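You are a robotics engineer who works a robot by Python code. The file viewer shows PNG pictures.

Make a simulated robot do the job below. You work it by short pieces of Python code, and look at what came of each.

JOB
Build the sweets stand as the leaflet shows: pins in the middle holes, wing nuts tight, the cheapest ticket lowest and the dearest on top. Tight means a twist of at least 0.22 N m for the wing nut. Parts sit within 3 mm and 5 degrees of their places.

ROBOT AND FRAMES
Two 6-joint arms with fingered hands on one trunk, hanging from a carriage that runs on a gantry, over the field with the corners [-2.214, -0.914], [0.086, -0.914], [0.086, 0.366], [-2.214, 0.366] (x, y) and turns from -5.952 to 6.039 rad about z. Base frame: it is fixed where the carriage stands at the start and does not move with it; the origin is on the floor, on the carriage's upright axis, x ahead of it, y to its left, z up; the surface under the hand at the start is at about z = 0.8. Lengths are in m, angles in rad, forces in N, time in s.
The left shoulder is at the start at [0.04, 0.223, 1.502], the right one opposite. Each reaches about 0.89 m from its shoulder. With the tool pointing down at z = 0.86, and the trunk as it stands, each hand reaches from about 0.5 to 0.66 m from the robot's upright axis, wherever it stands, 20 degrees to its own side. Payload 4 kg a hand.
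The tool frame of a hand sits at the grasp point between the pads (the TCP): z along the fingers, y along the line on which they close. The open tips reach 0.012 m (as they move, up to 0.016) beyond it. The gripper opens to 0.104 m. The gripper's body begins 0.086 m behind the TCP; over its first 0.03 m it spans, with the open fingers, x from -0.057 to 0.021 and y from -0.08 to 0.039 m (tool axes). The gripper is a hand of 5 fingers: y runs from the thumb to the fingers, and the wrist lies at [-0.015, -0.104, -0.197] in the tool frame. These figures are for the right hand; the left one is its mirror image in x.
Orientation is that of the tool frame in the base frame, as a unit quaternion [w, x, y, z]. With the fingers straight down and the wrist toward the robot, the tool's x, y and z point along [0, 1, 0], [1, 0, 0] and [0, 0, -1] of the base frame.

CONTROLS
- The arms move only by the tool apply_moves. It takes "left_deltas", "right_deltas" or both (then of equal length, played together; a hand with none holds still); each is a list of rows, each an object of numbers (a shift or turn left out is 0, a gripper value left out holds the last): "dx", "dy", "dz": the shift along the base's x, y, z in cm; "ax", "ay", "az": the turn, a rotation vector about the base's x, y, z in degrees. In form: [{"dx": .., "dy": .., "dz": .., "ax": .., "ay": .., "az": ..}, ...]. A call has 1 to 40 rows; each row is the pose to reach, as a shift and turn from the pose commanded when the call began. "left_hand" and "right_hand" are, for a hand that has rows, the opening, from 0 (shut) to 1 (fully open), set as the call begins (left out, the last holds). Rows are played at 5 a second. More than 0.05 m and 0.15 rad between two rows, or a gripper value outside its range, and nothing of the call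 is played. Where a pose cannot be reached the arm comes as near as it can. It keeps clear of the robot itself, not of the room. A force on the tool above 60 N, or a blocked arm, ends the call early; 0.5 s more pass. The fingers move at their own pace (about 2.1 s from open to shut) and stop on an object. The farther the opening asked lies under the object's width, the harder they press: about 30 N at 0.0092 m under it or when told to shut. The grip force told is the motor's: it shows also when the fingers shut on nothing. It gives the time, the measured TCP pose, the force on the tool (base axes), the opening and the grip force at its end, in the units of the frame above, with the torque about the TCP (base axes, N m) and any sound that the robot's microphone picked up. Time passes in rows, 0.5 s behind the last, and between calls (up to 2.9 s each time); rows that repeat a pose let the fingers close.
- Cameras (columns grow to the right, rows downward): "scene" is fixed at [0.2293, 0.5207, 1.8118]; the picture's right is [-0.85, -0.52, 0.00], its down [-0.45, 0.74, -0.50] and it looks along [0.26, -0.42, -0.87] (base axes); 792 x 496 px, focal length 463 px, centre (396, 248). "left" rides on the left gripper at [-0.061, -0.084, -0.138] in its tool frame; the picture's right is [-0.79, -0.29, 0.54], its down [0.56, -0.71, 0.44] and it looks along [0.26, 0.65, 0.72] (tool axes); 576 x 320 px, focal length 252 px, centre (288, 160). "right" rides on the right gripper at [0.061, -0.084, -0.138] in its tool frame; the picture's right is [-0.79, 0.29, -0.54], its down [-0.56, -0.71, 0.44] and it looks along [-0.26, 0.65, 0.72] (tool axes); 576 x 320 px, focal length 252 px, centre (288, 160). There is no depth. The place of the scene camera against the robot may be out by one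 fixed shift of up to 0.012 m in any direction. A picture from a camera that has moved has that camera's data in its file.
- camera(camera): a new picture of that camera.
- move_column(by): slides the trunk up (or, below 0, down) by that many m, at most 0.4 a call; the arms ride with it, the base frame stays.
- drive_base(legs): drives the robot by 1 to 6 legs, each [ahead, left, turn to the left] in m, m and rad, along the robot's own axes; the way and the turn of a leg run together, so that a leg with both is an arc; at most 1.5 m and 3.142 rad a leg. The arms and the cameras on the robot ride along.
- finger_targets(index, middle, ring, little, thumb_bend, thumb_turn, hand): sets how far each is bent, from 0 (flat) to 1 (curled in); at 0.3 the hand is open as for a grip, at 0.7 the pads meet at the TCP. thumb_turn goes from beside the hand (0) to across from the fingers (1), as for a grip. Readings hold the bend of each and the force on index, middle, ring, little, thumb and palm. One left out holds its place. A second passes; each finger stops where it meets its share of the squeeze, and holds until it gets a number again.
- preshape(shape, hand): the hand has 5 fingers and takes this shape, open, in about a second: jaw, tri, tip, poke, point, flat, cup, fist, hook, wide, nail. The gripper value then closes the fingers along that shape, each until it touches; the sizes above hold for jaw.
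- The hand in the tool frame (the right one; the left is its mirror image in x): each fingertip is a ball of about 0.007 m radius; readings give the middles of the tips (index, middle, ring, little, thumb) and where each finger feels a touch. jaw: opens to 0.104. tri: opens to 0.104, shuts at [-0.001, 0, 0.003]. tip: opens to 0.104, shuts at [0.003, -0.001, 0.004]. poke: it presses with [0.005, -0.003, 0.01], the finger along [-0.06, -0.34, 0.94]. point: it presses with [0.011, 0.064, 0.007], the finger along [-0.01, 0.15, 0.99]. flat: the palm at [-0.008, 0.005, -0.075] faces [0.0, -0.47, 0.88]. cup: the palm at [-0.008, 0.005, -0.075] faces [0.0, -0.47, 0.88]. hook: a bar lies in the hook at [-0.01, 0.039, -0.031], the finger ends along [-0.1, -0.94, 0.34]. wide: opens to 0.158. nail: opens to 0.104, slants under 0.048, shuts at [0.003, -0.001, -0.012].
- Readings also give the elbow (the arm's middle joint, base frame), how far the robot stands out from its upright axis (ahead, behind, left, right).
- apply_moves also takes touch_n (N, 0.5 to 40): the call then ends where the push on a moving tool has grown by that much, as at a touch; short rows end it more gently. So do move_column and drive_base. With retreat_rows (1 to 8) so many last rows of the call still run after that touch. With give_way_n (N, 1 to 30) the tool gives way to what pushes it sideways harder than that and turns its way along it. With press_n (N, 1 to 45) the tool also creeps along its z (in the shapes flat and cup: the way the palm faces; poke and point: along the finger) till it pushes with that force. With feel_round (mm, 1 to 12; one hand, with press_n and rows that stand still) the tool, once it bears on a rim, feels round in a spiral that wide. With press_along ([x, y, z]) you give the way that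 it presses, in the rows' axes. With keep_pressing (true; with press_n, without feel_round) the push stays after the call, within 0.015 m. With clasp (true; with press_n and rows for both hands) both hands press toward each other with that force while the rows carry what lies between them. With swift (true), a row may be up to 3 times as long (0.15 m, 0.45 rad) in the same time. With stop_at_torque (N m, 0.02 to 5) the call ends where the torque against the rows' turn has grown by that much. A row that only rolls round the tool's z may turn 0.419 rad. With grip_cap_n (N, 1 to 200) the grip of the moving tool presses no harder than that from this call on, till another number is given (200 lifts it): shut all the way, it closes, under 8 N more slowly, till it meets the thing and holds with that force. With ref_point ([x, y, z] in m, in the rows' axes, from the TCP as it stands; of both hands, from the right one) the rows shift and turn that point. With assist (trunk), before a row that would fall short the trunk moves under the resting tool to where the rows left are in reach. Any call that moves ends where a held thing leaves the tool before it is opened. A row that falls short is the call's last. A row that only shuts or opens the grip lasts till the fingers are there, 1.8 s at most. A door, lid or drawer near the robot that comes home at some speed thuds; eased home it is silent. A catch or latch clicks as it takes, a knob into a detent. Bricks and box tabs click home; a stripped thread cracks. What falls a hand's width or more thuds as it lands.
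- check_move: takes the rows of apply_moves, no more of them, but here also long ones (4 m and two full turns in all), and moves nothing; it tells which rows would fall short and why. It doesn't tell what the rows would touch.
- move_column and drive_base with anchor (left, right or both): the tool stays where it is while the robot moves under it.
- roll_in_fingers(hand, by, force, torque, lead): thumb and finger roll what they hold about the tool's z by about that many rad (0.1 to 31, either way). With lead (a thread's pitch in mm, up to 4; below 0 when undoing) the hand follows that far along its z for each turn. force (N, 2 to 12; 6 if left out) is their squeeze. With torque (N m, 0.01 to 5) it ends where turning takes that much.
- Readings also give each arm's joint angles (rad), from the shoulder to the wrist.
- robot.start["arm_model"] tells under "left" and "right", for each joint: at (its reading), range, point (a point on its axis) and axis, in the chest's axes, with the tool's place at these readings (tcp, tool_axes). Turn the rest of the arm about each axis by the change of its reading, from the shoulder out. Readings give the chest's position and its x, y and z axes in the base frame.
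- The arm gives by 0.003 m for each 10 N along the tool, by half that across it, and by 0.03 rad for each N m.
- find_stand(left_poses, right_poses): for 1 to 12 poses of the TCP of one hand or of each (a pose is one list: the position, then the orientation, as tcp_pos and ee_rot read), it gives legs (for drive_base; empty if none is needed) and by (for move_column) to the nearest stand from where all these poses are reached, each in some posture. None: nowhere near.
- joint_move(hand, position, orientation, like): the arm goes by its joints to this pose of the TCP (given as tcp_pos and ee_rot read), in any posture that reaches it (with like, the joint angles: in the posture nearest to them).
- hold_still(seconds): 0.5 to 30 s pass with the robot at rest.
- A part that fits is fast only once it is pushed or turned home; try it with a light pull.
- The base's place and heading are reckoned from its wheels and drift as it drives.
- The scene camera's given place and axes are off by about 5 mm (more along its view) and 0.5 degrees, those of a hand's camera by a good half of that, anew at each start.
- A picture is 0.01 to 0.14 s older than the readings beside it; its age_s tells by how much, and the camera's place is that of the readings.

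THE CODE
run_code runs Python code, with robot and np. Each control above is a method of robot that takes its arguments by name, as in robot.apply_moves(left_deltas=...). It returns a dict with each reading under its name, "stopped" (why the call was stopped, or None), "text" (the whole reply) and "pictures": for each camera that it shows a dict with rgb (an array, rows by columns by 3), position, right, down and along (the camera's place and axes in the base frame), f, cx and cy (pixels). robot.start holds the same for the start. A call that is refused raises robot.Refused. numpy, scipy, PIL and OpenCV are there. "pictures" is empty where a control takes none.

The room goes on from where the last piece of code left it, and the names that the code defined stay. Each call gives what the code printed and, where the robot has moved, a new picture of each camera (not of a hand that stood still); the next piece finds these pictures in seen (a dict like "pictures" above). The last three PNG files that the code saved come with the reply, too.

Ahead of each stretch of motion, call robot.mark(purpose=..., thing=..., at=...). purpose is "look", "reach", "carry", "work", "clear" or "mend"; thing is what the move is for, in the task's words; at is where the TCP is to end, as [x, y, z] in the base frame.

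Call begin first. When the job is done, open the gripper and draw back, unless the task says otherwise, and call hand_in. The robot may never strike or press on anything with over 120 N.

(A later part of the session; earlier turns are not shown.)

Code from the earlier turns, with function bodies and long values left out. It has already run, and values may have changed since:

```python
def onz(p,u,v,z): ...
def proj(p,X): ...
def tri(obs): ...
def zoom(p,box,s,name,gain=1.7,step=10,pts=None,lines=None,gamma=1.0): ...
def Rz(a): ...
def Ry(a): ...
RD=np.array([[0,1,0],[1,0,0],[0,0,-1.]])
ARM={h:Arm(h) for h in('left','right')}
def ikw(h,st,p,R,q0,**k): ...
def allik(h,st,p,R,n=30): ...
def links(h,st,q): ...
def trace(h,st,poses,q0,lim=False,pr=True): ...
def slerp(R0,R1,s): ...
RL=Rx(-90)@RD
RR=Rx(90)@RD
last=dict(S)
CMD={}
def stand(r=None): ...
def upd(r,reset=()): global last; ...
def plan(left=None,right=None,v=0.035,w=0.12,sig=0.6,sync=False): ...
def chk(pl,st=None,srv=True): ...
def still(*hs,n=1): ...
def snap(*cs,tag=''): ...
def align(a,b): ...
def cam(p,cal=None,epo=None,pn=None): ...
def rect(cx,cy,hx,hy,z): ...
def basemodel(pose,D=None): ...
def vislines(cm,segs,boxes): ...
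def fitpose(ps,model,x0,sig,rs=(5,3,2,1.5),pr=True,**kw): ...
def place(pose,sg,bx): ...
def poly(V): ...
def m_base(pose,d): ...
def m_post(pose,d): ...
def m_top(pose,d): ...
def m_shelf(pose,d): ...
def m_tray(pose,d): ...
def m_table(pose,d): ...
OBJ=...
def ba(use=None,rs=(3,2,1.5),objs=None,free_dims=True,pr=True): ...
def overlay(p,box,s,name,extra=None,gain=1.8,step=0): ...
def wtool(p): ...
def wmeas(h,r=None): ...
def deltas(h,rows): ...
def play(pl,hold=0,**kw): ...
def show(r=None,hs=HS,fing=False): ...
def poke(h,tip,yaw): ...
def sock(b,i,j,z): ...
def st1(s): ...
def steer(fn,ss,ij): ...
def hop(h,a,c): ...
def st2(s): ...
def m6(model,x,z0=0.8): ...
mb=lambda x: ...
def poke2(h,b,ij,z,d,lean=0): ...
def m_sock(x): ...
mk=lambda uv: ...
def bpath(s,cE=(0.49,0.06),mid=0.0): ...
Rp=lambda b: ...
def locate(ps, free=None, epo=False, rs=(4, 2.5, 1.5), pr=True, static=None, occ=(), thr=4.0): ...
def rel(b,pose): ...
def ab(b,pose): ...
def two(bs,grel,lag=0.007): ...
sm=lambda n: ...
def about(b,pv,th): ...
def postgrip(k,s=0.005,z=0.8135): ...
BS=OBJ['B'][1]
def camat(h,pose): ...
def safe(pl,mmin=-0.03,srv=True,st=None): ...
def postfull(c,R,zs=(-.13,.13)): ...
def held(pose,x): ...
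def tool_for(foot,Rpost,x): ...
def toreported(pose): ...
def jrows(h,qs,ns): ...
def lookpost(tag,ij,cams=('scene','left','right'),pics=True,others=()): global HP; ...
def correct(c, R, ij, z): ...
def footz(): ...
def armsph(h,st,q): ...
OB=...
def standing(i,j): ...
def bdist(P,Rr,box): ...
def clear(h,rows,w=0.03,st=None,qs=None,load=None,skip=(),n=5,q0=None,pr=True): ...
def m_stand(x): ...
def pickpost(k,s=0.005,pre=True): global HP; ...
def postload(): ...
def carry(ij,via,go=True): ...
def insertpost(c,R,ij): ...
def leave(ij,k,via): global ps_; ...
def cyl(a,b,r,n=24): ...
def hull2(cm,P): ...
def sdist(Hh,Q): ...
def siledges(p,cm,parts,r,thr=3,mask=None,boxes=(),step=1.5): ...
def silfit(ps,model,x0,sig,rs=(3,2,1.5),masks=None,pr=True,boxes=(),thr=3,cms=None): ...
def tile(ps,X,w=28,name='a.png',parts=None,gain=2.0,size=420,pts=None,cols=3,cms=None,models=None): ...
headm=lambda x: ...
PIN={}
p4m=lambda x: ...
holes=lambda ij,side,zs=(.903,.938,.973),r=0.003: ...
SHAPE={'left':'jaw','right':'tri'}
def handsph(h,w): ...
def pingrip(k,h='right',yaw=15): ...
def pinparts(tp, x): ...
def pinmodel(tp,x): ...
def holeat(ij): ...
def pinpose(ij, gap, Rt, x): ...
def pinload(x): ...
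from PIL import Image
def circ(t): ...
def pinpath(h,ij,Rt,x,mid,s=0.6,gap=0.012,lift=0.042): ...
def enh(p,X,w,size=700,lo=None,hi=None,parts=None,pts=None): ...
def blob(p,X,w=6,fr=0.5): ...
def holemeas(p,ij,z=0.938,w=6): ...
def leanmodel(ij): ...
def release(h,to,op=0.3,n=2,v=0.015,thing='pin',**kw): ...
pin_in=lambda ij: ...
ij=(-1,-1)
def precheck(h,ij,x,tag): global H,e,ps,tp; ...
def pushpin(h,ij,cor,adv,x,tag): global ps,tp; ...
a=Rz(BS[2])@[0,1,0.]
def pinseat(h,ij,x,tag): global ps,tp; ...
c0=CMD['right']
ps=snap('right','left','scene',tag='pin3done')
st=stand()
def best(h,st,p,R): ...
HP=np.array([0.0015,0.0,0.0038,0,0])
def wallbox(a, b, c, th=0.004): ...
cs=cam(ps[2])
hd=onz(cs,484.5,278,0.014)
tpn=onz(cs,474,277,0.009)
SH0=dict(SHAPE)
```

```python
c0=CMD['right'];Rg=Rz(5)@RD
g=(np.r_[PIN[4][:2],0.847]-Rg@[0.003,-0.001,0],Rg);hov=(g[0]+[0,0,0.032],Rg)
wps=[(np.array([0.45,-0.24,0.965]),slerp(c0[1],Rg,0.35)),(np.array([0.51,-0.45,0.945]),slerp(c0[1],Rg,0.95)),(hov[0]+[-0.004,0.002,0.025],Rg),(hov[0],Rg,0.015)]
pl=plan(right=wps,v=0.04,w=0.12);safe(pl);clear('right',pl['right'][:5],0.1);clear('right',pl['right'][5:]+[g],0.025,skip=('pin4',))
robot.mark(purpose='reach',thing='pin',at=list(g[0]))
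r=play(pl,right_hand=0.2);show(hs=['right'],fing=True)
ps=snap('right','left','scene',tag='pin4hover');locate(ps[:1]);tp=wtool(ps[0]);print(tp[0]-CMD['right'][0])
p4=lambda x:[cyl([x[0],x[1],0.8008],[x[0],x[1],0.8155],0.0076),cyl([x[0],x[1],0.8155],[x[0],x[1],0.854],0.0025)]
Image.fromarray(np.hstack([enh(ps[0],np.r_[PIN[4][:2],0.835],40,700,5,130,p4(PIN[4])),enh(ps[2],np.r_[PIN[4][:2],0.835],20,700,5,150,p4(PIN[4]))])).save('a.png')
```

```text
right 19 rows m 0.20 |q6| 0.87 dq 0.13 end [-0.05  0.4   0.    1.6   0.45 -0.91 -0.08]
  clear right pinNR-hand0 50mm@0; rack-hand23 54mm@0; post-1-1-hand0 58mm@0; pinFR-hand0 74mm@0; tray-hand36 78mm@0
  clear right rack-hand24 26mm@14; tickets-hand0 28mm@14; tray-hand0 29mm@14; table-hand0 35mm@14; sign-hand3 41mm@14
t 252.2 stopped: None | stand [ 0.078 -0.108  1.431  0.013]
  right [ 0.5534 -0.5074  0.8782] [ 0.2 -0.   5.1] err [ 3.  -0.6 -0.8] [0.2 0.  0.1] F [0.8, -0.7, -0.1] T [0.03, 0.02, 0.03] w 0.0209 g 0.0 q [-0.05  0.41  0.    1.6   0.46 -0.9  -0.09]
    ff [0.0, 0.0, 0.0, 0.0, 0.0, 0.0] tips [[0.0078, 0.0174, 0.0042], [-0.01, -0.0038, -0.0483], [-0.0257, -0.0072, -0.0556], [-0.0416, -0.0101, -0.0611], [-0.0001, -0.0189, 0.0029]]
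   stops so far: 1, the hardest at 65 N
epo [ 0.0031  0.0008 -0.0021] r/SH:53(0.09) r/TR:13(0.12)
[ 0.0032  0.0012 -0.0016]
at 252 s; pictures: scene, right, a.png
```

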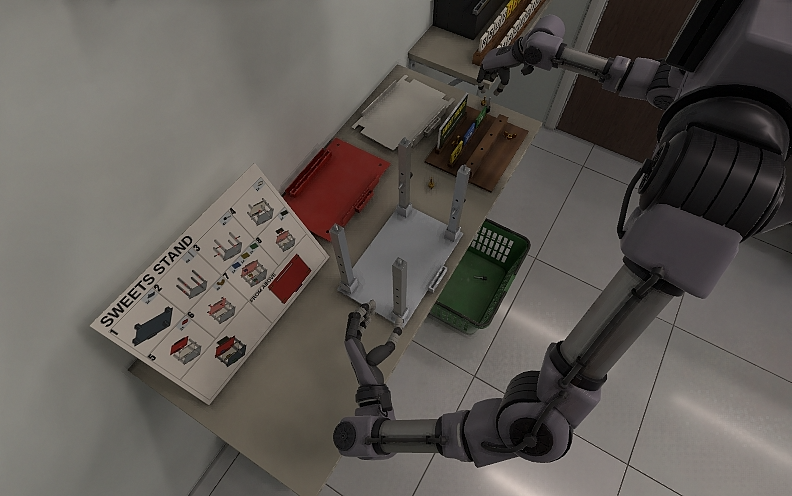

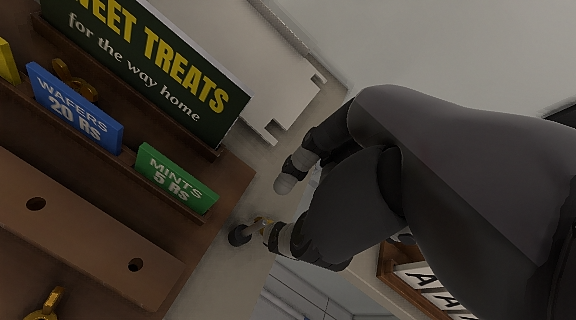

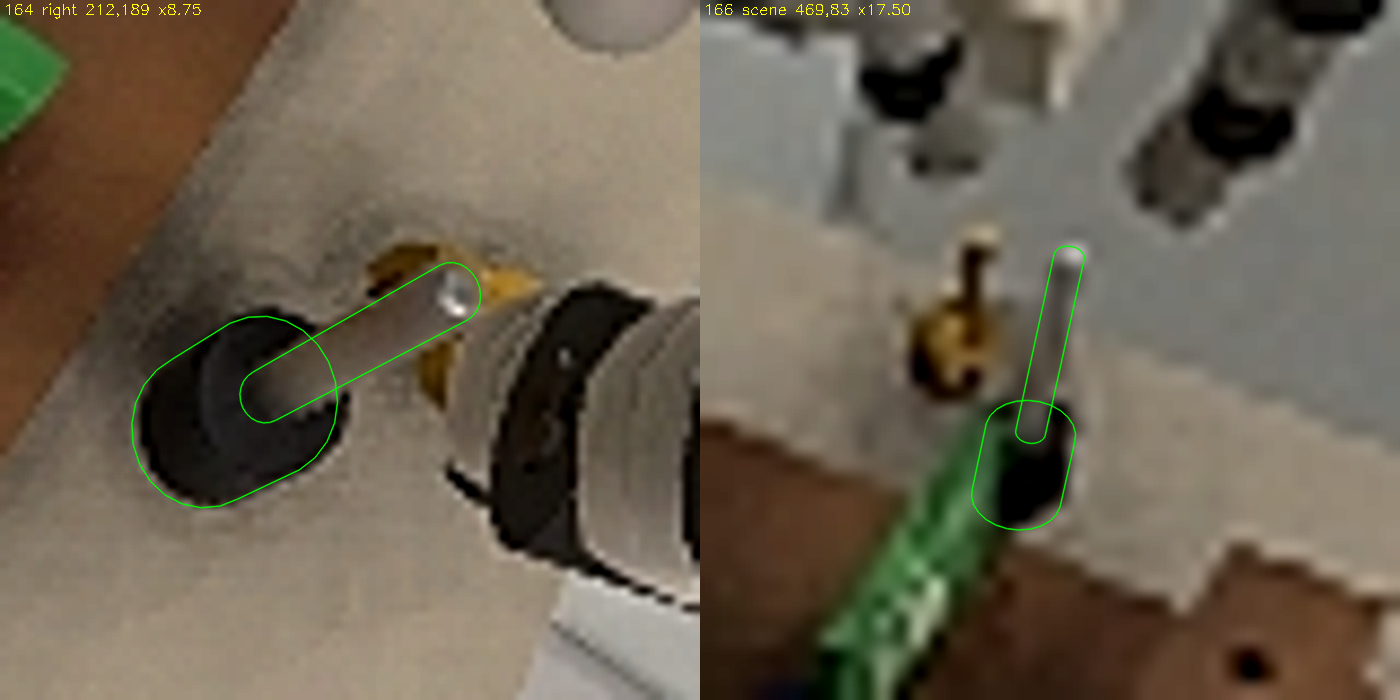

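```python
g2=(g[0]+[-0.0025,-0.0008,0.0008],Rg)
r=play(safe(plan(right=[(g2[0]+[0,0,0.018],Rg),g2],v=0.012,sig=0.5)));show(hs=['right'],fing=True)
ps=snap('right','scene',tag='pin4low');locate(ps[:1]);tp=wtool(ps[0]);print(tp[0]-g[0])
print('pin in tool',tp[1].T@(np.r_[PIN[4][:2],0.843]-tp[0]))
def tipballs(h,tp,r=None,idx=(0,4)):
    T=np.array((r or last)[h+'_fingertips']);u=np.random.RandomState(0).randn(200,3);u/=np.linalg.norm(u,axis=1)[:,None]
    return [tp[0]+tp[1]@T[i]+0.007*u for i in idx]
pp=p4(PIN[4])+tipballs('right',tp)
Image.fromarray(np.hstack([enh(ps[0],np.r_[PIN[4][:2],0.835],45,700,5,130,pp),enh(ps[1],np.r_[PIN[4][:2],0.835],20,700,5,150,pp)])).save('a.png')
```

```text
right 5 rows m 0.57 |q6| 0.83 dq 0.04 end [-0.03  0.37  0.    1.5   0.45 -0.83 -0.14]
t 253.4 stopped: None | stand [ 0.078 -0.108  1.431  0.013]
  right [ 0.5467 -0.5069  0.8476] [ 0.2 -0.   5.1] err [-1.2  0.7 -0.2] [0.2 0.  0.1] F [0.4, 0.9, -0.9] T [0.0, -0.01, 0.01] w 0.0209 g 0.1 q [-0.04  0.38  0.    1.51  0.46 -0.83 -0.14]
    ff [0.1, 0.1, 0.1, 0.0, 0.0, 0.1] tips [[0.0078, 0.0174, 0.0042], [-0.01, -0.0038, -0.0483], [-0.0257, -0.0072, -0.0556], [-0.0416, -0.0101, -0.0611], [-0.0001, -0.0189, 0.0029]]
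   stops so far: 1, the hardest at 65 N
epo [ 0.0031  0.0008 -0.0021] r/SH:54(0.15) r/TR:10(0.16)
[-0.004   0.0014 -0.0002]
pin in tool [0.0013 0.0029 0.0038]
at 253 s; pictures: scene, right, a.png
```

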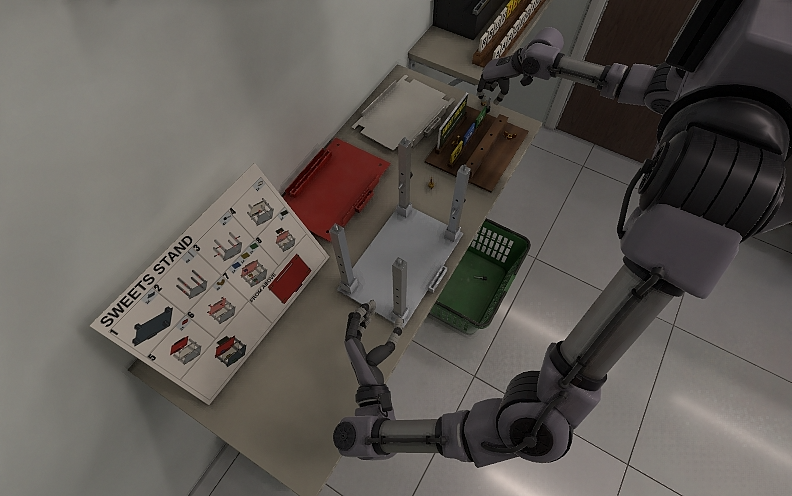

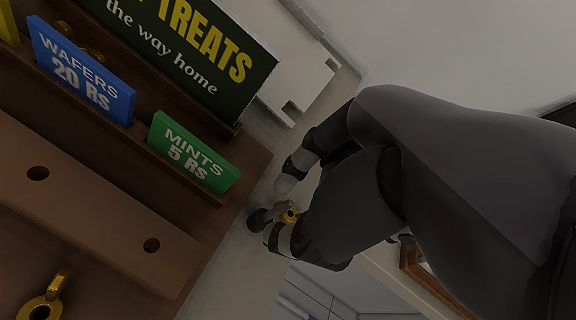

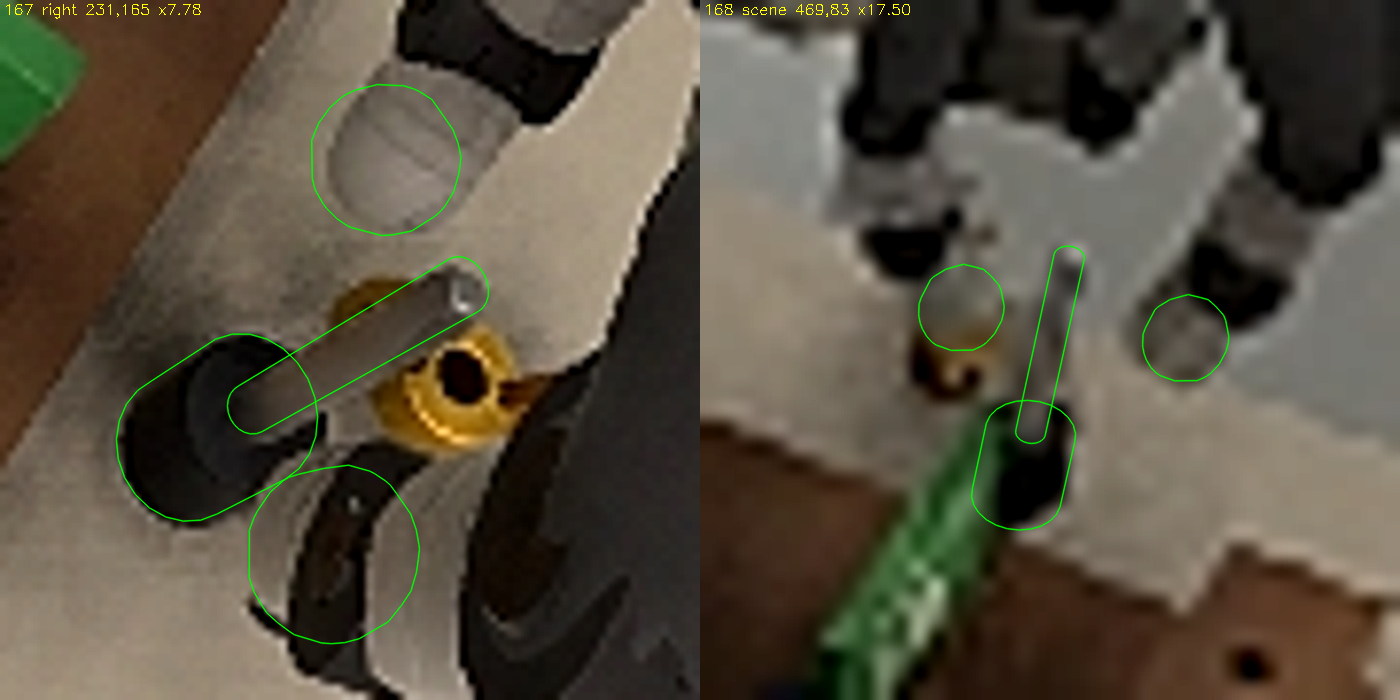

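```python
c0=CMD['right'];d=Rg@np.array([-0.0014,0.0032,0])
pl={'right':[(c0[0]+d*s,Rg) for s in (0.5,1,1)]}
r=play(pl)
r=play(still('right',n=6),right_hand=0.0,grip_cap_n=6);show(hs=['right'],fing=True)
ps=snap('right','scene',tag='pin4grip');locate(ps[:1]);tp=wtool(ps[0])
print('pin in tool',tp[1].T@(np.r_[PIN[4][:2],0.843]-tp[0]))
pp=p4(PIN[4])+tipballs('right',tp)
Image.fromarray(np.hstack([enh(ps[0],np.r_[PIN[4][:2],0.835],45,700,5,130,pp),enh(ps[1],np.r_[PIN[4][:2],0.835],20,700,5,150,pp)])).save('a.png')
```

```text
t 256.4 stopped: None | stand [ 0.078 -0.108  1.431  0.013]
  right [ 0.551  -0.5089  0.8467] [ 0.2 -0.   5.1] err [-0.2 -0.2 -1.1] [0.2 0.  0.1] F [0.2, -0.1, 0.0] T [0.0, -0.01, 0.0] w 0.0 g 5.8 q [-0.03  0.38  0.    1.5   0.47 -0.83 -0.15]
    ff [6.1, 0.1, 0.0, 0.0, 6.1, 0.0] tips [[0.0057, 0.0066, 0.0053], [-0.0102, -0.0031, -0.0582], [-0.0271, -0.0052, -0.0655], [-0.0417, -0.0084, -0.0688], [-0.0013, -0.008, 0.0031]]
   stops so far: 1, the hardest at 65 N
epo [ 0.0031  0.0008 -0.0021] r/SH:57(0.18) r/TR:11(0.07)
pin in tool [ 0.0032 -0.0018  0.0033]
at 256 s; pictures: scene, right, a.png
```

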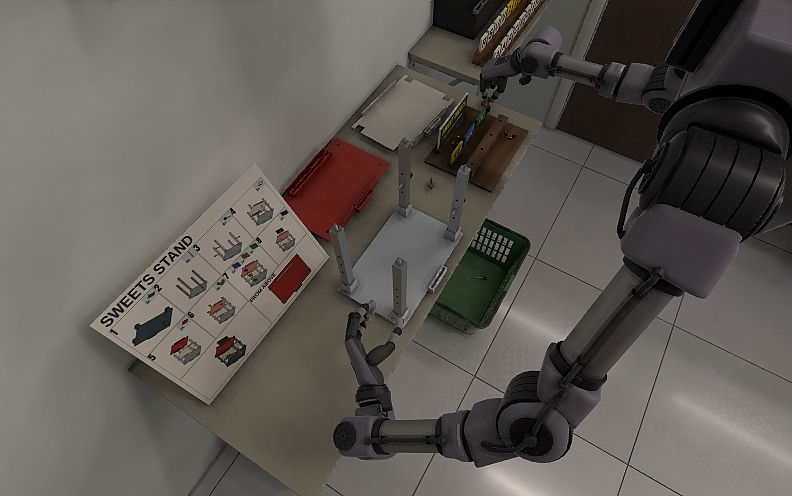

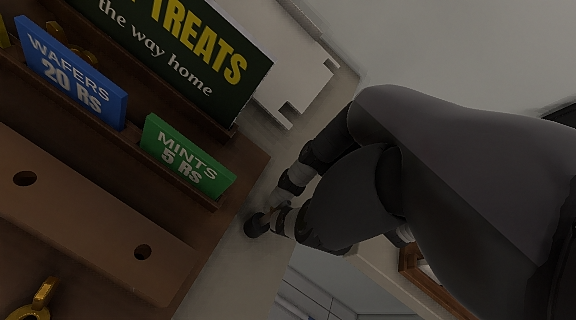

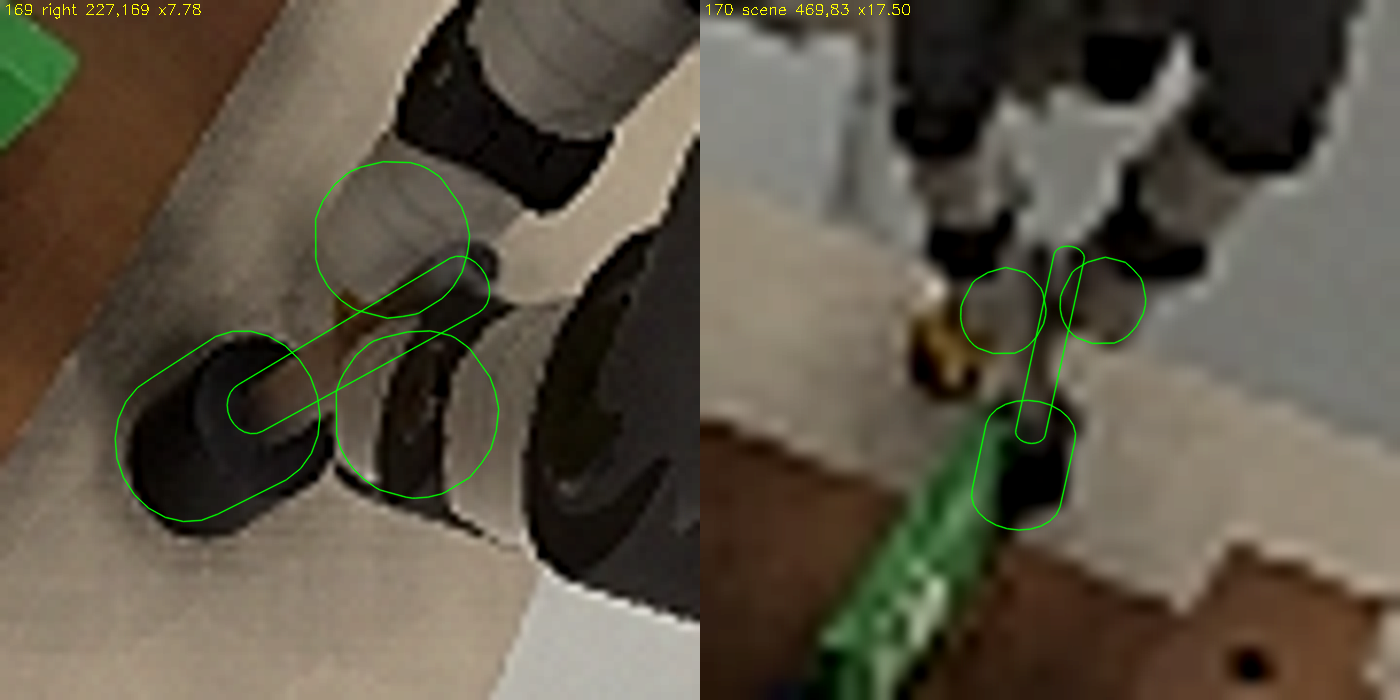

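```python
OB.pop('pin4',None)
def revpin(tp,x):
    # pin held by the shaft: x = middle of the head in the tool frame, lean (deg); returns head middle and direction to the tip
    c,d=pinparts(tp,x);return c,-d
XR=np.array([0.0015,-0.004,0.038,6,0])
Cc=np.array([0.50,-0.09,1.165]);RRh=Ry(-12)@RR;RLh=Ry(-12)@RL
c,d=revpin((np.zeros(3),RRh),XR);RRh=align(d,[0,-1,0])@RRh;c,d=revpin((np.zeros(3),RRh),XR)
Rho=(Cc-c,RRh);Lho=(Cc-RLh@HP[:3],RLh);Lpre=(Lho[0]+[0,0.04,0],RLh)
cr=CMD['right'];cl=CMD['left']
wr=[(cr[0]+[0,0,0.06],cr[1],0.02),(np.array([0.52,-0.42,1.0]),slerp(cr[1],RRh,0.25)),(np.array([0.50,-0.22,1.14]),slerp(cr[1],RRh,0.85)),Rho]
wl=[(cl[0]+[0.005,0.008,0.05],cl[1]),(np.array([0.46,0.25,1.15]),slerp(cl[1],RLh,0.5)),(np.array([0.49,0.12,1.19]),RLh),(Lpre[0]+[0,0.03,0.005],RLh),Lpre]
pl=plan(left=wl,right=wr,v=0.035,w=0.1)
SHAPE['left']='tri';chk(pl);SHAPE['left']='jaw'
SHAPE['left']='tri';clear('left',pl['left'][:5],0.1);clear('left',pl['left'][5:]+[Lho],0.04);SHAPE['left']='jaw'
clear('right',pl['right'][2:],0.005,load=(np.array([XR[:3]]),np.array([0.011])))
print(robot.check_move(left_deltas=deltas('left',pl['left'][1::2]+[Lho]),right_deltas=deltas('right',pl['right'][1::2]+[Rho]))['text'])
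```

```text
left 22 rows; err 0.000 min margin -0.20 min|q6| 0.59 max dq 0.25 end [-0.19  0.11  0.    2.18  1.51 -0.89  0.27]
right 22 rows; err 0.000 min margin 0.07 min|q6| 0.72 max dq 0.16 end [-0.26 -0.13  0.    2.22  1.31 -0.9   0.22]
left hand would fall short: row 7, 8, 9, 10, 11, 12, 13 (row 7: joint 4 at its end (1 is at the shoulder); short by 0.01 m and 0.0 rad; another posture of the arm reaches the last pose; with assist the robot looks for a place from which the rows are in reach)
left fingertips at the last pose, as now bent (base frame): [[0.527, -0.053, 1.18], [0.532, -0.053, 1.163], [0.535, -0.049, 1.144], [0.54, -0.037, 1.123], [0.468, -0.053, 1.159]]
right fingertips at the last pose, as now bent (base frame): [[0.503, -0.125, 1.17], [0.491, -0.186, 1.151], [0.492, -0.193, 1.134], [0.492, -0.197, 1.118], [0.49, -0.125, 1.16]]
  clear left post-11-hand0 58mm@0; post11-hand6 79mm@4; table-hand37 96mm@0; sock-11-hand19 111mm@0; base-hand19 129mm@0
  clear left post-11-hand39 7mm@14; post1-1-hand21 45mm@17; post11-hand23 59mm@10; post-1-1-hand26 61mm@17; post-11-arm21 70mm@14
  clear right tickets-load0 26mm@1; tray-load0 29mm@0; table-load0 31mm@0; tickets-hand0 33mm@0; rack-load0 36mm@0
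left hand would fall short: row 4, 5, 6, 7 (row 4: joint 4 at its end (1 is at the shoulder); short by 0.036 m and 0.017 rad; another posture of the arm reaches the last pose; with assist the robot looks for a place from which the rows are in reach)
left fingertips at the last pose, as now bent (base frame): [[0.527, -0.093, 1.18], [0.532, -0.093, 1.163], [0.536, -0.089, 1.144], [0.54, -0.077, 1.123], [0.468, -0.093, 1.159]]
right fingertips at the last pose, as now bent (base frame): [[0.503, -0.125, 1.17], [0.491, -0.186, 1.151], [0.492, -0.193, 1.134], [0.492, -0.197, 1.118], [0.49, -0.125, 1.16]]
at 256 s; pictures: scene
```

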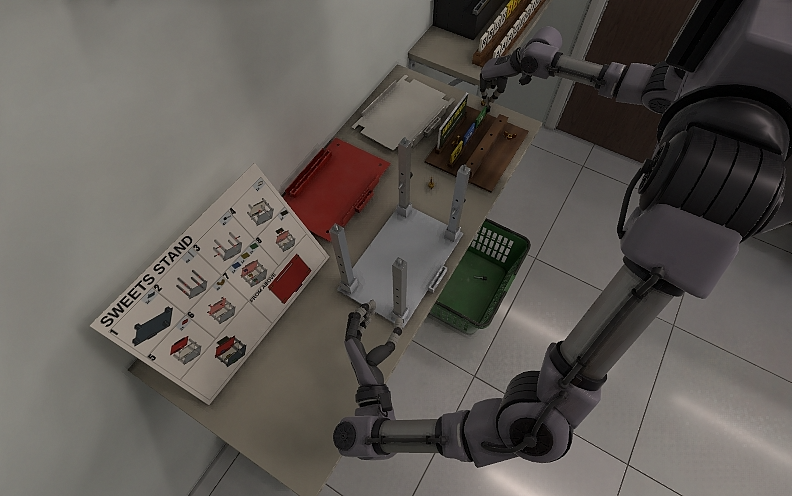

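```python
_=trace('left',stand(),pl['left'],last['left_joint angles'])
```

```text
[0.435 0.252 0.956] [-0.02  0.68  0.    0.9   2.49 -1.44 -0.58] e0.000 m0.37
[0.437 0.255 0.97 ] [-0.06  0.71  0.    0.98  2.53 -1.4  -0.55] e0.000 m0.33
[0.439 0.258 0.995] [-0.12  0.77  0.    1.1   2.59 -1.33 -0.51] e0.000 m0.27
[0.442 0.258 1.021] [-0.17  0.83  0.    1.21  2.66 -1.27 -0.5 ] e0.000 m0.20
[0.446 0.257 1.047] [-0.22  0.89  0.    1.3   2.73 -1.21 -0.49] e0.000 m0.13
[0.449 0.255 1.073] [-0.26  0.95  0.    1.39  2.81 -1.15 -0.5 ] e0.000 m0.06
[0.453 0.253 1.099] [-0.29  1.02  0.    1.45  2.89 -1.1  -0.52] e0.000 m-0.03
[0.457 0.251 1.125] [-0.32  1.1   0.    1.51  2.98 -1.06 -0.54] e0.000 m-0.12
[0.461 0.244 1.146] [-0.35  1.16  0.    1.57  3.05 -1.02 -0.57] e0.000 m-0.19
[0.466 0.224 1.158] [-0.35  1.16  0.    1.64  3.07 -0.95 -0.58] e0.000 m-0.20
[0.472 0.2   1.165] [-0.33  1.14  0.    1.72  3.03 -0.87 -0.57] e0.000 m-0.17
[0.477 0.175 1.173] [-0.31  1.1   0.    1.8   2.98 -0.8  -0.54] e0.000 m-0.12
[0.483 0.15  1.181] [-0.28  1.06  0.    1.87  2.9  -0.72 -0.48] e0.000 m-0.03
[0.488 0.126 1.187] [-0.25  0.99  0.    1.94  2.77 -0.66 -0.39] e0.000 m0.09
[0.491 0.1   1.187] [-0.23  0.9   0.    2.01  2.59 -0.61 -0.26] e0.000 m0.27
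[0.493 0.074 1.184] [-0.22  0.79  0.    2.08  2.35 -0.59 -0.1 ] e0.000 m0.43
[0.495 0.048 1.18 ] [-0.21  0.64  0.    2.13  2.1  -0.61  0.06] e0.000 m0.38
[0.497 0.022 1.177] [-0.21  0.49  0.    2.16  1.88 -0.68  0.18] e0.000 m0.35
[ 0.499 -0.004  1.173] [-0.2   0.34  0.    2.18  1.71 -0.76  0.25] e0.000 m0.34
[ 0.5   -0.029  1.169] [-0.19  0.21  0.    2.18  1.58 -0.84  0.27] e0.000 m0.33
[ 0.5   -0.044  1.167] [-0.19  0.13  0.    2.18  1.52 -0.88  0.27] e0.000 m0.33
[ 0.5   -0.046  1.166] [-0.19  0.11  0.    2.18  1.51 -0.89  0.27] e0.000 m0.31
at 256 s; pictures: none, as the robot has not moved
```

```python
import time
from scipy.interpolate import CubicSpline
IDX=[0,1,3,4,5,6]
def jcurve(qs,n=24):
    qs=np.array(qs);d=np.r_[0,np.cumsum(np.linalg.norm(np.diff(qs,axis=0),axis=1)+1e-6)];d/=d[-1]
    return CubicSpline(d,qs,bc_type='natural')(np.linspace(0,1,n+1))
def fkp(h,s,q):
    L=links(h,s,q);return (L['tcp'],L['R'])
def obsdist(h,s,Q,poses,w,load=None,skip=()):
    Ph,Rh_=handsph(h,w)
    if load is not None:Ph=np.vstack([Ph,load[0]]);Rh_=np.r_[Rh_,load[1]]
    P=[];Rr=[]
    for q,(p,R) in zip(Q,poses):
        Pa,Ra=armsph(h,s,q);P.append(np.vstack([p+Ph@R.T,Pa]));Rr.append(np.r_[Rh_,Ra])
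    n=len(P);P=np.vstack(P);Rr=np.concatenate(Rr);d=np.full(len(P),9.)
    for k,bx in OB.items():
        if k not in skip:d=np.minimum(d,bdist(P,Rr,bx))
    return d.reshape(n,-1).min(1)
def jopt(h,qa,qb,w=0.03,load=None,skip=(),s=None,dmin=0.025,nv=2,iters=25,pop=24,seed=0,extra=None,via=None,sg0=0.2,q6min=0.2):
    s=s or stand();qa=np.array(qa,float);qb=np.array(qb,float);rs=np.random.RandomState(seed)
    base=np.array([qa+(qb-qa)*(i+1)/(nv+1) for i in range(nv)]) if via is None else np.array(via);nv=len(base)
    de=obsdist(h,s,[qa,qb],[fkp(h,s,qa),fkp(h,s,qb)],w,load,skip);me=min(ARM[h].margin(qa),ARM[h].margin(qb),0.1)
    def mk(x):
        V=base.copy();V[:,IDX]+=x.reshape(nv,6);return [qa]+list(V)+[qb]
    def cost(x,info=False):
        Q=jcurve(mk(x),20);ps_=[fkp(h,s,q) for q in Q];P=np.array([p for p,_ in ps_]);dl=np.linalg.norm(np.diff(P,axis=0),axis=1)
        dr=np.array([np.arccos(np.clip((np.trace(a[1].T@b[1])-1)/2,-1,1)) for a,b in zip(ps_[:-1],ps_[1:])])
        cs_=np.r_[0,np.cumsum(dl)];need=np.minimum(dmin,np.minimum(de[0]+0.4*cs_,de[1]+0.4*(cs_[-1]-cs_)))
        d=obsdist(h,s,Q,ps_,w,load,skip);m=np.array([ARM[h].margin(q) for q in Q])
        c=dl.sum()+0.12*dr.sum()+0.02*np.linalg.norm(np.diff(Q,axis=0),axis=1).sum()+20*np.maximum(need-d,0).sum()+3*np.maximum(me-m,0).sum()+np.maximum(q6min-np.abs(Q[:,5]),0).sum()+(extra(Q,ps_) if extra else 0)
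        return (c,dl.sum(),dr.sum(),(d-need).min(),m.min()) if info else c
    mu=np.zeros(nv*6);sg=np.full(nv*6,sg0);bx,bc=mu.copy(),cost(mu)
    for it in range(iters):
        X=mu+sg*rs.randn(pop,nv*6);C_=np.array([cost(x) for x in X]);o=np.argsort(C_)[:6]
        if C_[o[0]]<bc:bx,bc=X[o[0]].copy(),C_[o[0]]
        E=np.vstack([X[o],bx]);sg=0.6*sg+0.4*np.sqrt(((E-mu)**2).mean(0));mu=E.mean(0)
    print('  jopt',h,'cost %.2f len %.2f rot %.2f slack %.3f margin %.2f'%cost(bx,True));return mk(bx)
def jwps(h,qs,s=None,end=None,n=16):
    s=s or stand();Q=jcurve(qs,n);W_=[fkp(h,s,q) for q in Q[1:]]
    if end is not None:W_[-1]=end
    return W_
def qof(h,pose,q0=None,s=None):
    q,e=ikw(h,s or stand(),pose[0],pose[1],np.array(last[h+'_joint angles'] if q0 is None else q0,float));assert e<2e-3,e;return q
Cc=np.array([0.50,-0.075,1.175]);RRh=Ry(-20)@RR;RLh=Ry(-3)@RL
c,d=revpin((np.zeros(3),RRh),XR);RRh=align(d,[0,-1,0])@RRh;c,d=revpin((np.zeros(3),RRh),XR)
Rho=(Cc-c,RRh);Lho=(Cc-RLh@HP[:3],RLh);Lpre=(Lho[0]+[0,0.04,0],RLh)
qLpre=qof('left',Lpre,[-0.19,0.11,0,2.18,1.51,-0.89,0.27]);qLho=qof('left',Lho,qLpre);qRho=qof('right',Rho,[-0.26,-0.13,0,2.22,1.31,-0.9,0.22])
print(qLpre,qLho,qRho,[ARM[h].margin(q) for h,q in (('left',qLho),('right',qRho))])
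SHAPE['left']='tri';t0=time.time()
qsL=jopt('left',qof('left',CMD['left']),qLpre,w=0.06);print(time.time()-t0)
wl=jwps('left',qsL,end=Lpre)
wr=[(cr[0]+[0,0,0.06],cr[1],0.02),(np.array([0.52,-0.42,1.0]),slerp(cr[1],RRh,0.25)),(np.array([0.50,-0.21,1.15]),slerp(cr[1],RRh,0.85)),Rho]
pl=plan(left=wl,right=wr,v=0.035,w=0.1);chk(pl)
clear('left',pl['left'][:5],0.1);clear('left',pl['left'][5:]+[Lho],0.04,q0=qof('left',pl['left'][5]));clear('right',pl['right'][2:],0.005,load=(np.array([XR[:3]]),np.array([0.011])))
SHAPE['left']='jaw'
print(np.round([r[0] for r in pl['left']],3))
```

```text
[-0.1896  0.1566  0.      2.2498  1.375  -0.9093  0.5549] [-0.1823 -0.0688  0.      2.2533  1.2185 -1.0488  0.5213] [-0.2442 -0.1539  0.      2.1851  1.4269 -0.8971  0.0191] [np.float64(0.13119847618835884), np.float64(0.04610308617113176)]
  jopt left cost 0.68 len 0.50 rot 1.04 slack 0.001 margin 0.26
20.49804997444153
left 22 rows; err 0.000 min margin 0.26 min|q6| 0.87 max dq 0.11 end [-0.19  0.16  0.    2.25  1.38 -0.91  0.55]
right 22 rows; err 0.000 min margin 0.05 min|q6| 0.69 max dq 0.16 end [-0.24 -0.15  0.    2.19  1.43 -0.9   0.02]
every row is in reach
left fingertips at the last pose, as now bent (base frame): [[0.529, -0.038, 1.186], [0.531, -0.038, 1.168], [0.532, -0.034, 1.149], [0.533, -0.022, 1.128], [0.467, -0.038, 1.174]]
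right fingertips at the last pose, as now bent (base frame): [[0.502, -0.11, 1.18], [0.493, -0.171, 1.16], [0.496, -0.178, 1.143], [0.498, -0.182, 1.128], [0.491, -0.11, 1.169]]
  clear left post-11-hand0 15mm@4; post11-hand6 88mm@0; table-hand37 95mm@0; sock-11-hand6 107mm@2; base-hand19 127mm@0
  clear left post-11-hand29 25mm@6; post-1-1-hand6 44mm@11; post1-1-hand21 58mm@17; post-11-arm21 81mm@9; sock-11-hand21 110mm@0
  clear right tickets-load0 26mm@1; tray-load0 31mm@0; table-load0 34mm@0; tickets-hand0 35mm@0; rack-load0 37mm@0
[[ 0.431  0.252  0.954]
 [ 0.416  0.251  0.958]
 [ 0.394  0.247  0.964]
 [ 0.373  0.239  0.972]
 [ 0.355  0.226  0.98 ]
 [ 0.341  0.208  0.989]
 [ 0.332  0.186  0.999]
 [ 0.328  0.163  1.008]
 [ 0.329  0.139  1.018]
 [ 0.332  0.116  1.029]
 [ 0.339  0.094  1.041]
 [ 0.347  0.073  1.054]
 [ 0.358  0.054  1.069]
 [ 0.37   0.037  1.084]
 [ 0.384  0.022  1.099]
 [ 0.401  0.009  1.114]
 [ 0.42  -0.002  1.128]
 [ 0.44  -0.011  1.142]
 [ 0.461 -0.019  1.154]
 [ 0.482 -0.026  1.166]
 [ 0.497 -0.03   1.175]
 [ 0.5   -0.031  1.176]]
at 256 s; pictures: scene
```

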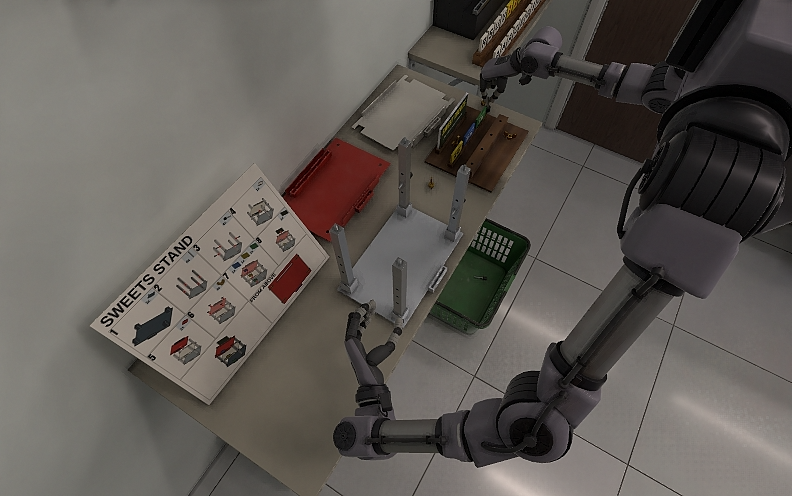

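```python
robot.mark(purpose='carry',thing='pin',at=list(Rho[0]))
r=upd(robot.preshape(shape='tri',hand='left'));SHAPE['left']='tri'
safe(pl);r=play(pl,left_hand=0.33,hold=2);show(fing=True)
ps=snap('right','left','scene',tag='ho1');locate(ps[:2]);tR=wtool(ps[0]);tL=wtool(ps[1]);print(tR[0]-CMD['right'][0],tL[0]-CMD['left'][0])
def revmodel(tp,x):
    c,d=revpin(tp,x);return [cyl(c-d*0.0075,c+d*0.0075,0.0076),cyl(c+d*0.0075,c+d*0.046,0.0025,16)]
pp=revmodel(tR,XR)
Image.fromarray(np.hstack([enh(ps[0],Cc+[0,-0.012,0],40,520,5,130,pp),enh(ps[1],Cc+[0,-0.012,0],35,520,5,130,pp),enh(ps[2],Cc+[0,-0.012,0],24,520,5,150,pp)])).save('a.png')
```

```text
left 22 rows m 0.26 |q6| 0.87 dq 0.11 end [-0.19  0.16  0.    2.25  1.38 -0.91  0.55]
  right 22 rows m 0.05 |q6| 0.69 dq 0.16 end [-0.24 -0.15  0.    2.19  1.43 -0.9   0.02]
t 262.4 stopped: None | stand [ 0.078 -0.108  1.431  0.013]
  left [ 0.503  -0.0356  1.1759] [-90.2  -2.8  -0.3] err [ 3.1 -4.4 -0.6] [-0.2  0.2 -0.3] F [0.1, 0.1, 0.0] T [-0.01, 0.0, 0.03] w 0.0344 g 0.0 q [-0.19  0.13  0.    2.25  1.36 -0.92  0.56]
    ff [0.1, 0.0, 0.0, 0.0, 0.1, 0.0] tips [[-0.0084, 0.024, 0.0046], [0.0105, 0.0235, 0.0042], [0.0259, -0.0074, -0.0547], [0.0421, -0.0105, -0.0622], [-0.0002, -0.0252, 0.0028]]
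  right [ 0.5021 -0.1126  1.1752] [ 92.1 -20.1  -6.2] err [1.6 0.6 1.6] [-0.1 -0.2  0.2] F [-0.2, -0.1, 1.1] T [0.0, -0.02, -0.03] w 0.0 g 5.4 q [-0.25 -0.15  0.    2.2   1.43 -0.9   0.02]
    ff [5.9, 0.1, 0.0, 0.1, 6.0, 0.0] tips [[0.0057, 0.0066, 0.0053], [-0.0108, -0.0036, -0.0588], [-0.027, -0.0048, -0.0657], [-0.0433, -0.0075, -0.0712], [0.0003, -0.0085, 0.0027]]
   stops so far: 1, the hardest at 65 N
Traceback (most recent call last):
  File "code119", line 4, in <module>
    ps=snap('right','left','scene',tag='ho1');locate(ps[:2]);tR=wtool(ps[0]);tL=wtool(ps[1]);print(tR[0]-CMD['right'][0],tL[0]-CMD['left'][0])
                                              ~~~~~~^^^^^^^^
  File "code39", line 26, in locate
    s=least_squares(lambda y:f(x0+y*sg),np.zeros(len(x0)),max_nfev=15,diff_step=None);X,e,pn=unpack(x0+s.x*sg)
  File "code39", line 26, in <lambda>
    s=least_squares(lambda y:f(x0+y*sg),np.zeros(len(x0)),max_nfev=15,diff_step=None);X,e,pn=unpack(x0+s.x*sg)
                             ~^^^^^^^^^
  File "code39", line 24, in f
    q=np.concatenate([edgeres(C_[j],M[k] if s is None else s,E) for j,k,E,s in obs])/0.4
      ~~~~~~~~~~~~~~^^^^^^^^^^^^^^^^^^^^^^^^^^^^^^^^^^^^^^^^^^^^^^^^^^^^^^^^^^^^^^^^
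ValueError: need at least one array to concatenate
at 262 s; pictures: scene, right, left
```

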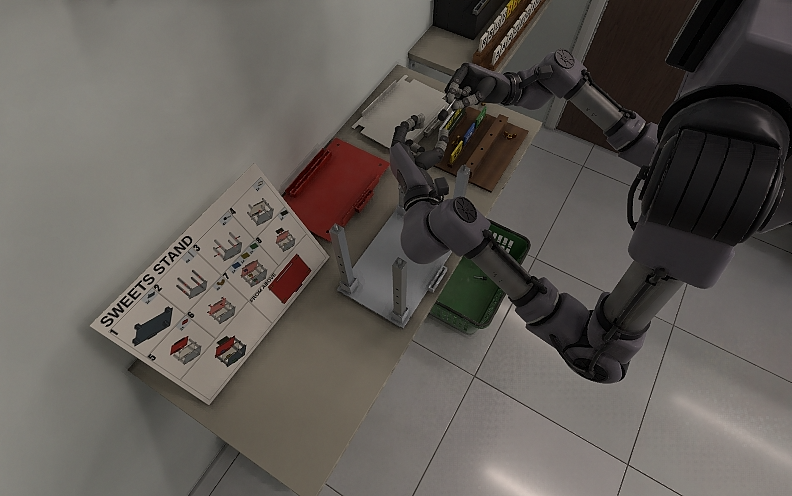

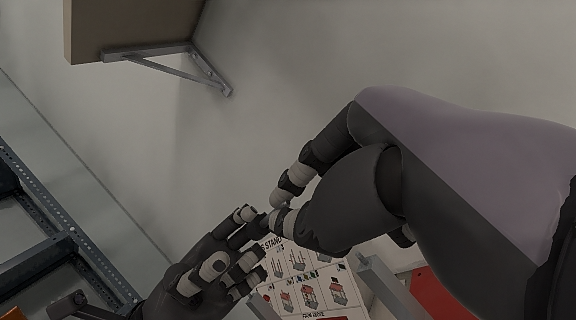

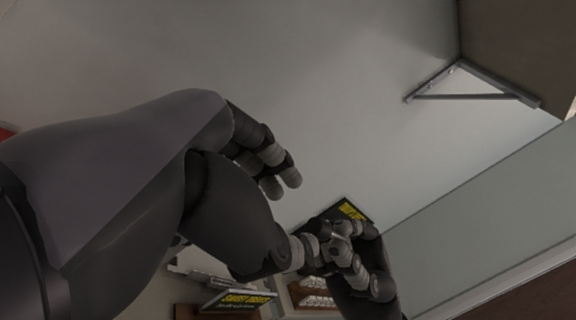

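```python
tR=wtool(ps[0]);tL=wtool(ps[1]);print(tR[0]-CMD['right'][0],tL[0]-CMD['left'][0])
def revmodel(tp,x):
    c,d=revpin(tp,x);return [cyl(c-d*0.0075,c+d*0.0075,0.0076),cyl(c+d*0.0075,c+d*0.046,0.0025,16)]
pp=revmodel(tR,XR)+tipballs('left',tL,idx=(0,1,4))
Xc=Cc+[0,0.0,0]
Image.fromarray(np.vstack([np.hstack([enh(ps[0],Xc,36,520,5,100,P),enh(ps[1],Xc,36,520,5,100,P),enh(ps[2],Xc,28,520,5,130,P)]) for P in (None,pp)])).save('a.png')
```

```text
[0.0012 0.0015 0.0022] [ 0.003  -0.005   0.0006]
at 262 s; pictures: a.png
```

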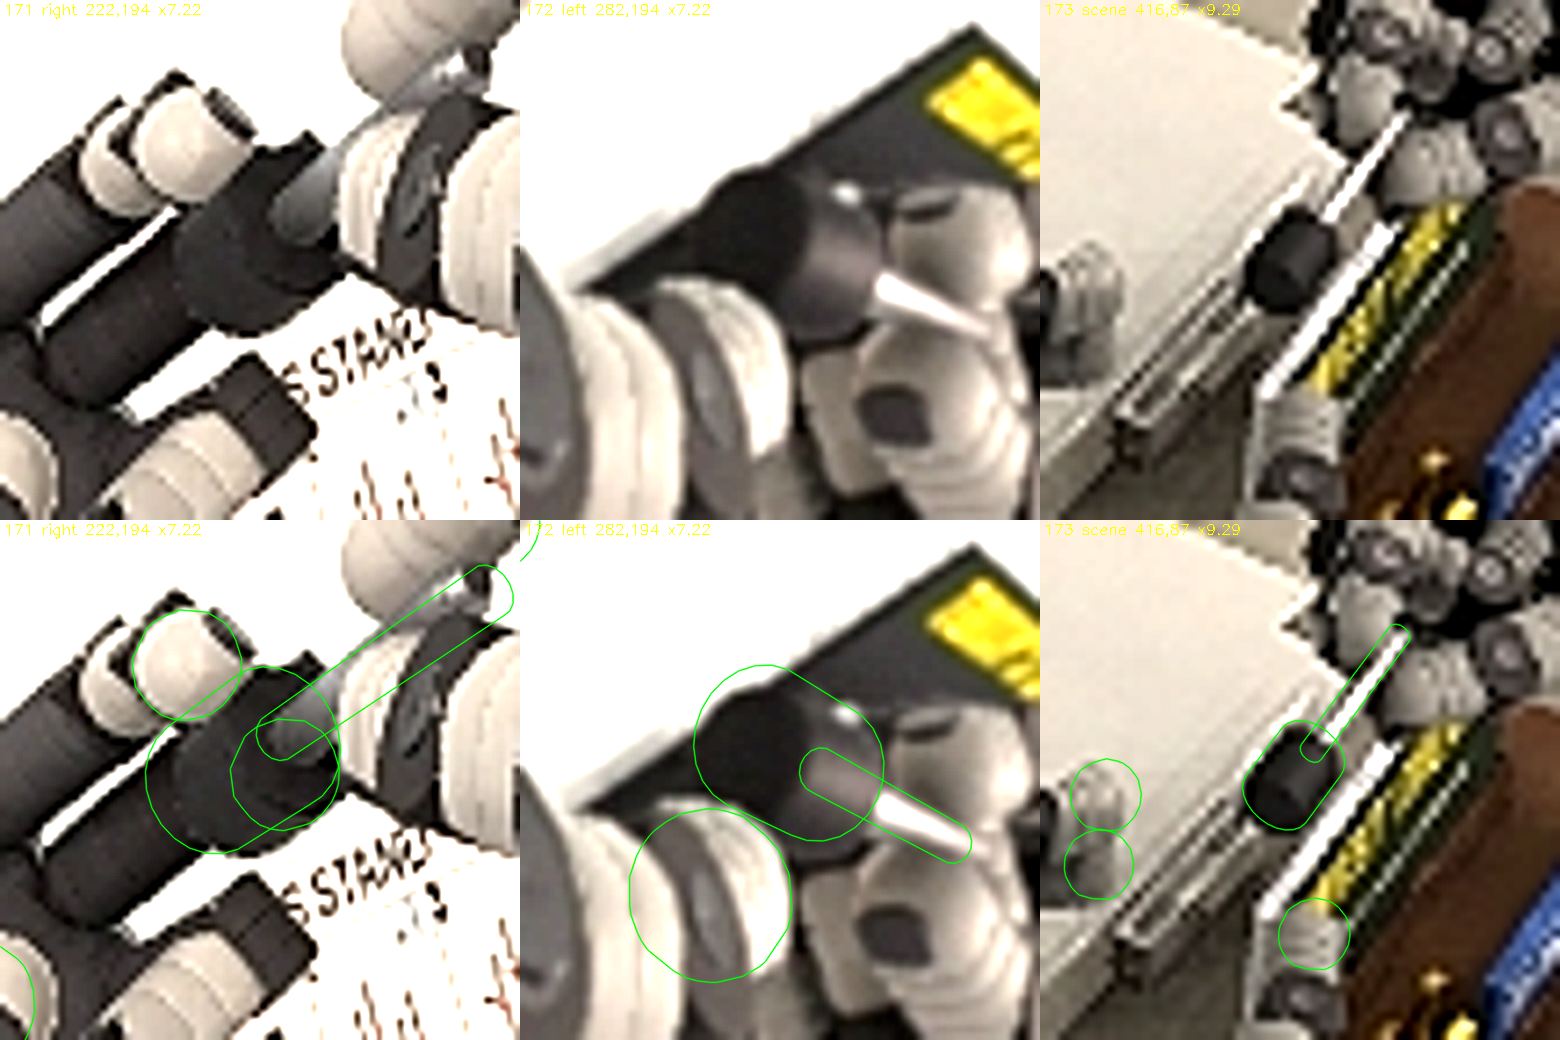

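```python
c,d=revpin(tR,XR);cs_=[cam(p) for p in ps]
obs=[(cs_[0],*(proj(cs_[0],c)+[2.8,0.3])),(cs_[1],*(proj(cs_[1],c)+[0.1,3.0])),(cs_[2],*(proj(cs_[2],c)+[-0.3,0.6]))]
Xh,res=tri(obs);print(Xh-c,res)
Xh2,res=tri(obs[:2]);print(Xh2-c,res)
print('in left tool',tL[1].T@(Xh-tL[0]),tL[1].T@(Xh2-tL[0]), 'dir in left',tL[1].T@d)
```

```text
[ 0.     -0.0015 -0.0018] [array([-0.24,  0.84]), array([-1.17, -1.33]), array([ 0.57, -0.37])]
[-0.0005 -0.0031 -0.0016] [array([0.15, 0.43]), array([ 0.28, -0.33])]
in left tool [ 0.0018 -0.0017  0.0389] [ 0.0015 -0.0023  0.0405] dir in left [0.002  0.0086 1.    ]
at 262 s; pictures: none, as the robot has not moved
```

```python
Xh=(Xh+Xh2)/2
tgt=(Xh-RLh@np.array([0.0015,0.0,0.0036]),RLh)
robot.mark(purpose='reach',thing='pin',at=list(tgt[0]))
r=play(safe(plan(left=[tgt],v=0.01,sig=0.6)),hold=1);show()
XR=np.r_[tR[1].T@(Xh-tR[0]),6,0];print(XR)
def holook(tag,x):
    global ps,tR,tL,cs_,c,d
    ps=snap('right','left','scene',tag=tag);tR=wtool(ps[0]);tL=wtool(ps[1]);cs_=[cam(p) for p in ps]
    c,d=revpin(tR,x);print('head in left',tL[1].T@(c-tL[0]),tL[1].T@d)
    pp=revmodel(tR,x)+tipballs('left',tL,idx=(0,1,4))
    Image.fromarray(np.vstack([np.hstack([enh(ps[0],c,36,520,5,100,P),enh(ps[1],c,36,520,5,100,P),enh(ps[2],c,24,520,5,130,P)]) for P in (None,pp)])).save('a.png')
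holook('ho2',XR)
```

```text
left 7 rows m 0.13 |q6| 0.91 dq 0.06 end [-0.18 -0.07  0.    2.25  1.21 -1.05  0.52]
t 264.0 stopped: None | stand [ 0.078 -0.108  1.431  0.013]
  left [ 0.5034 -0.0751  1.1752] [-90.1  -2.9  -0.2] err [ 2.7 -2.9 -1.7] [-0.1  0.1 -0.2] F [0.1, 0.7, 0.6] T [0.01, 0.01, 0.0] w 0.0344 g 0.0 q [-0.18 -0.09  0.    2.25  1.21 -1.06  0.52]
  right [ 0.5022 -0.1126  1.1752] [ 92.1 -20.1  -6.2] err [1.7 0.6 1.6] [-0.1 -0.2  0.2] F [-0.3, 0.5, -1.4] T [-0.01, 0.02, -0.02] w 0.0 g 5.9 q [-0.25 -0.15  0.    2.2   1.43 -0.9   0.02]
   stops so far: 1, the hardest at 65 N
[-0.     -0.0046  0.0356  6.      0.    ]
head in left [ 0.0006 -0.0022  0.0002] [0.0018 0.0077 1.    ]
at 264 s; pictures: scene, left, a.png
```

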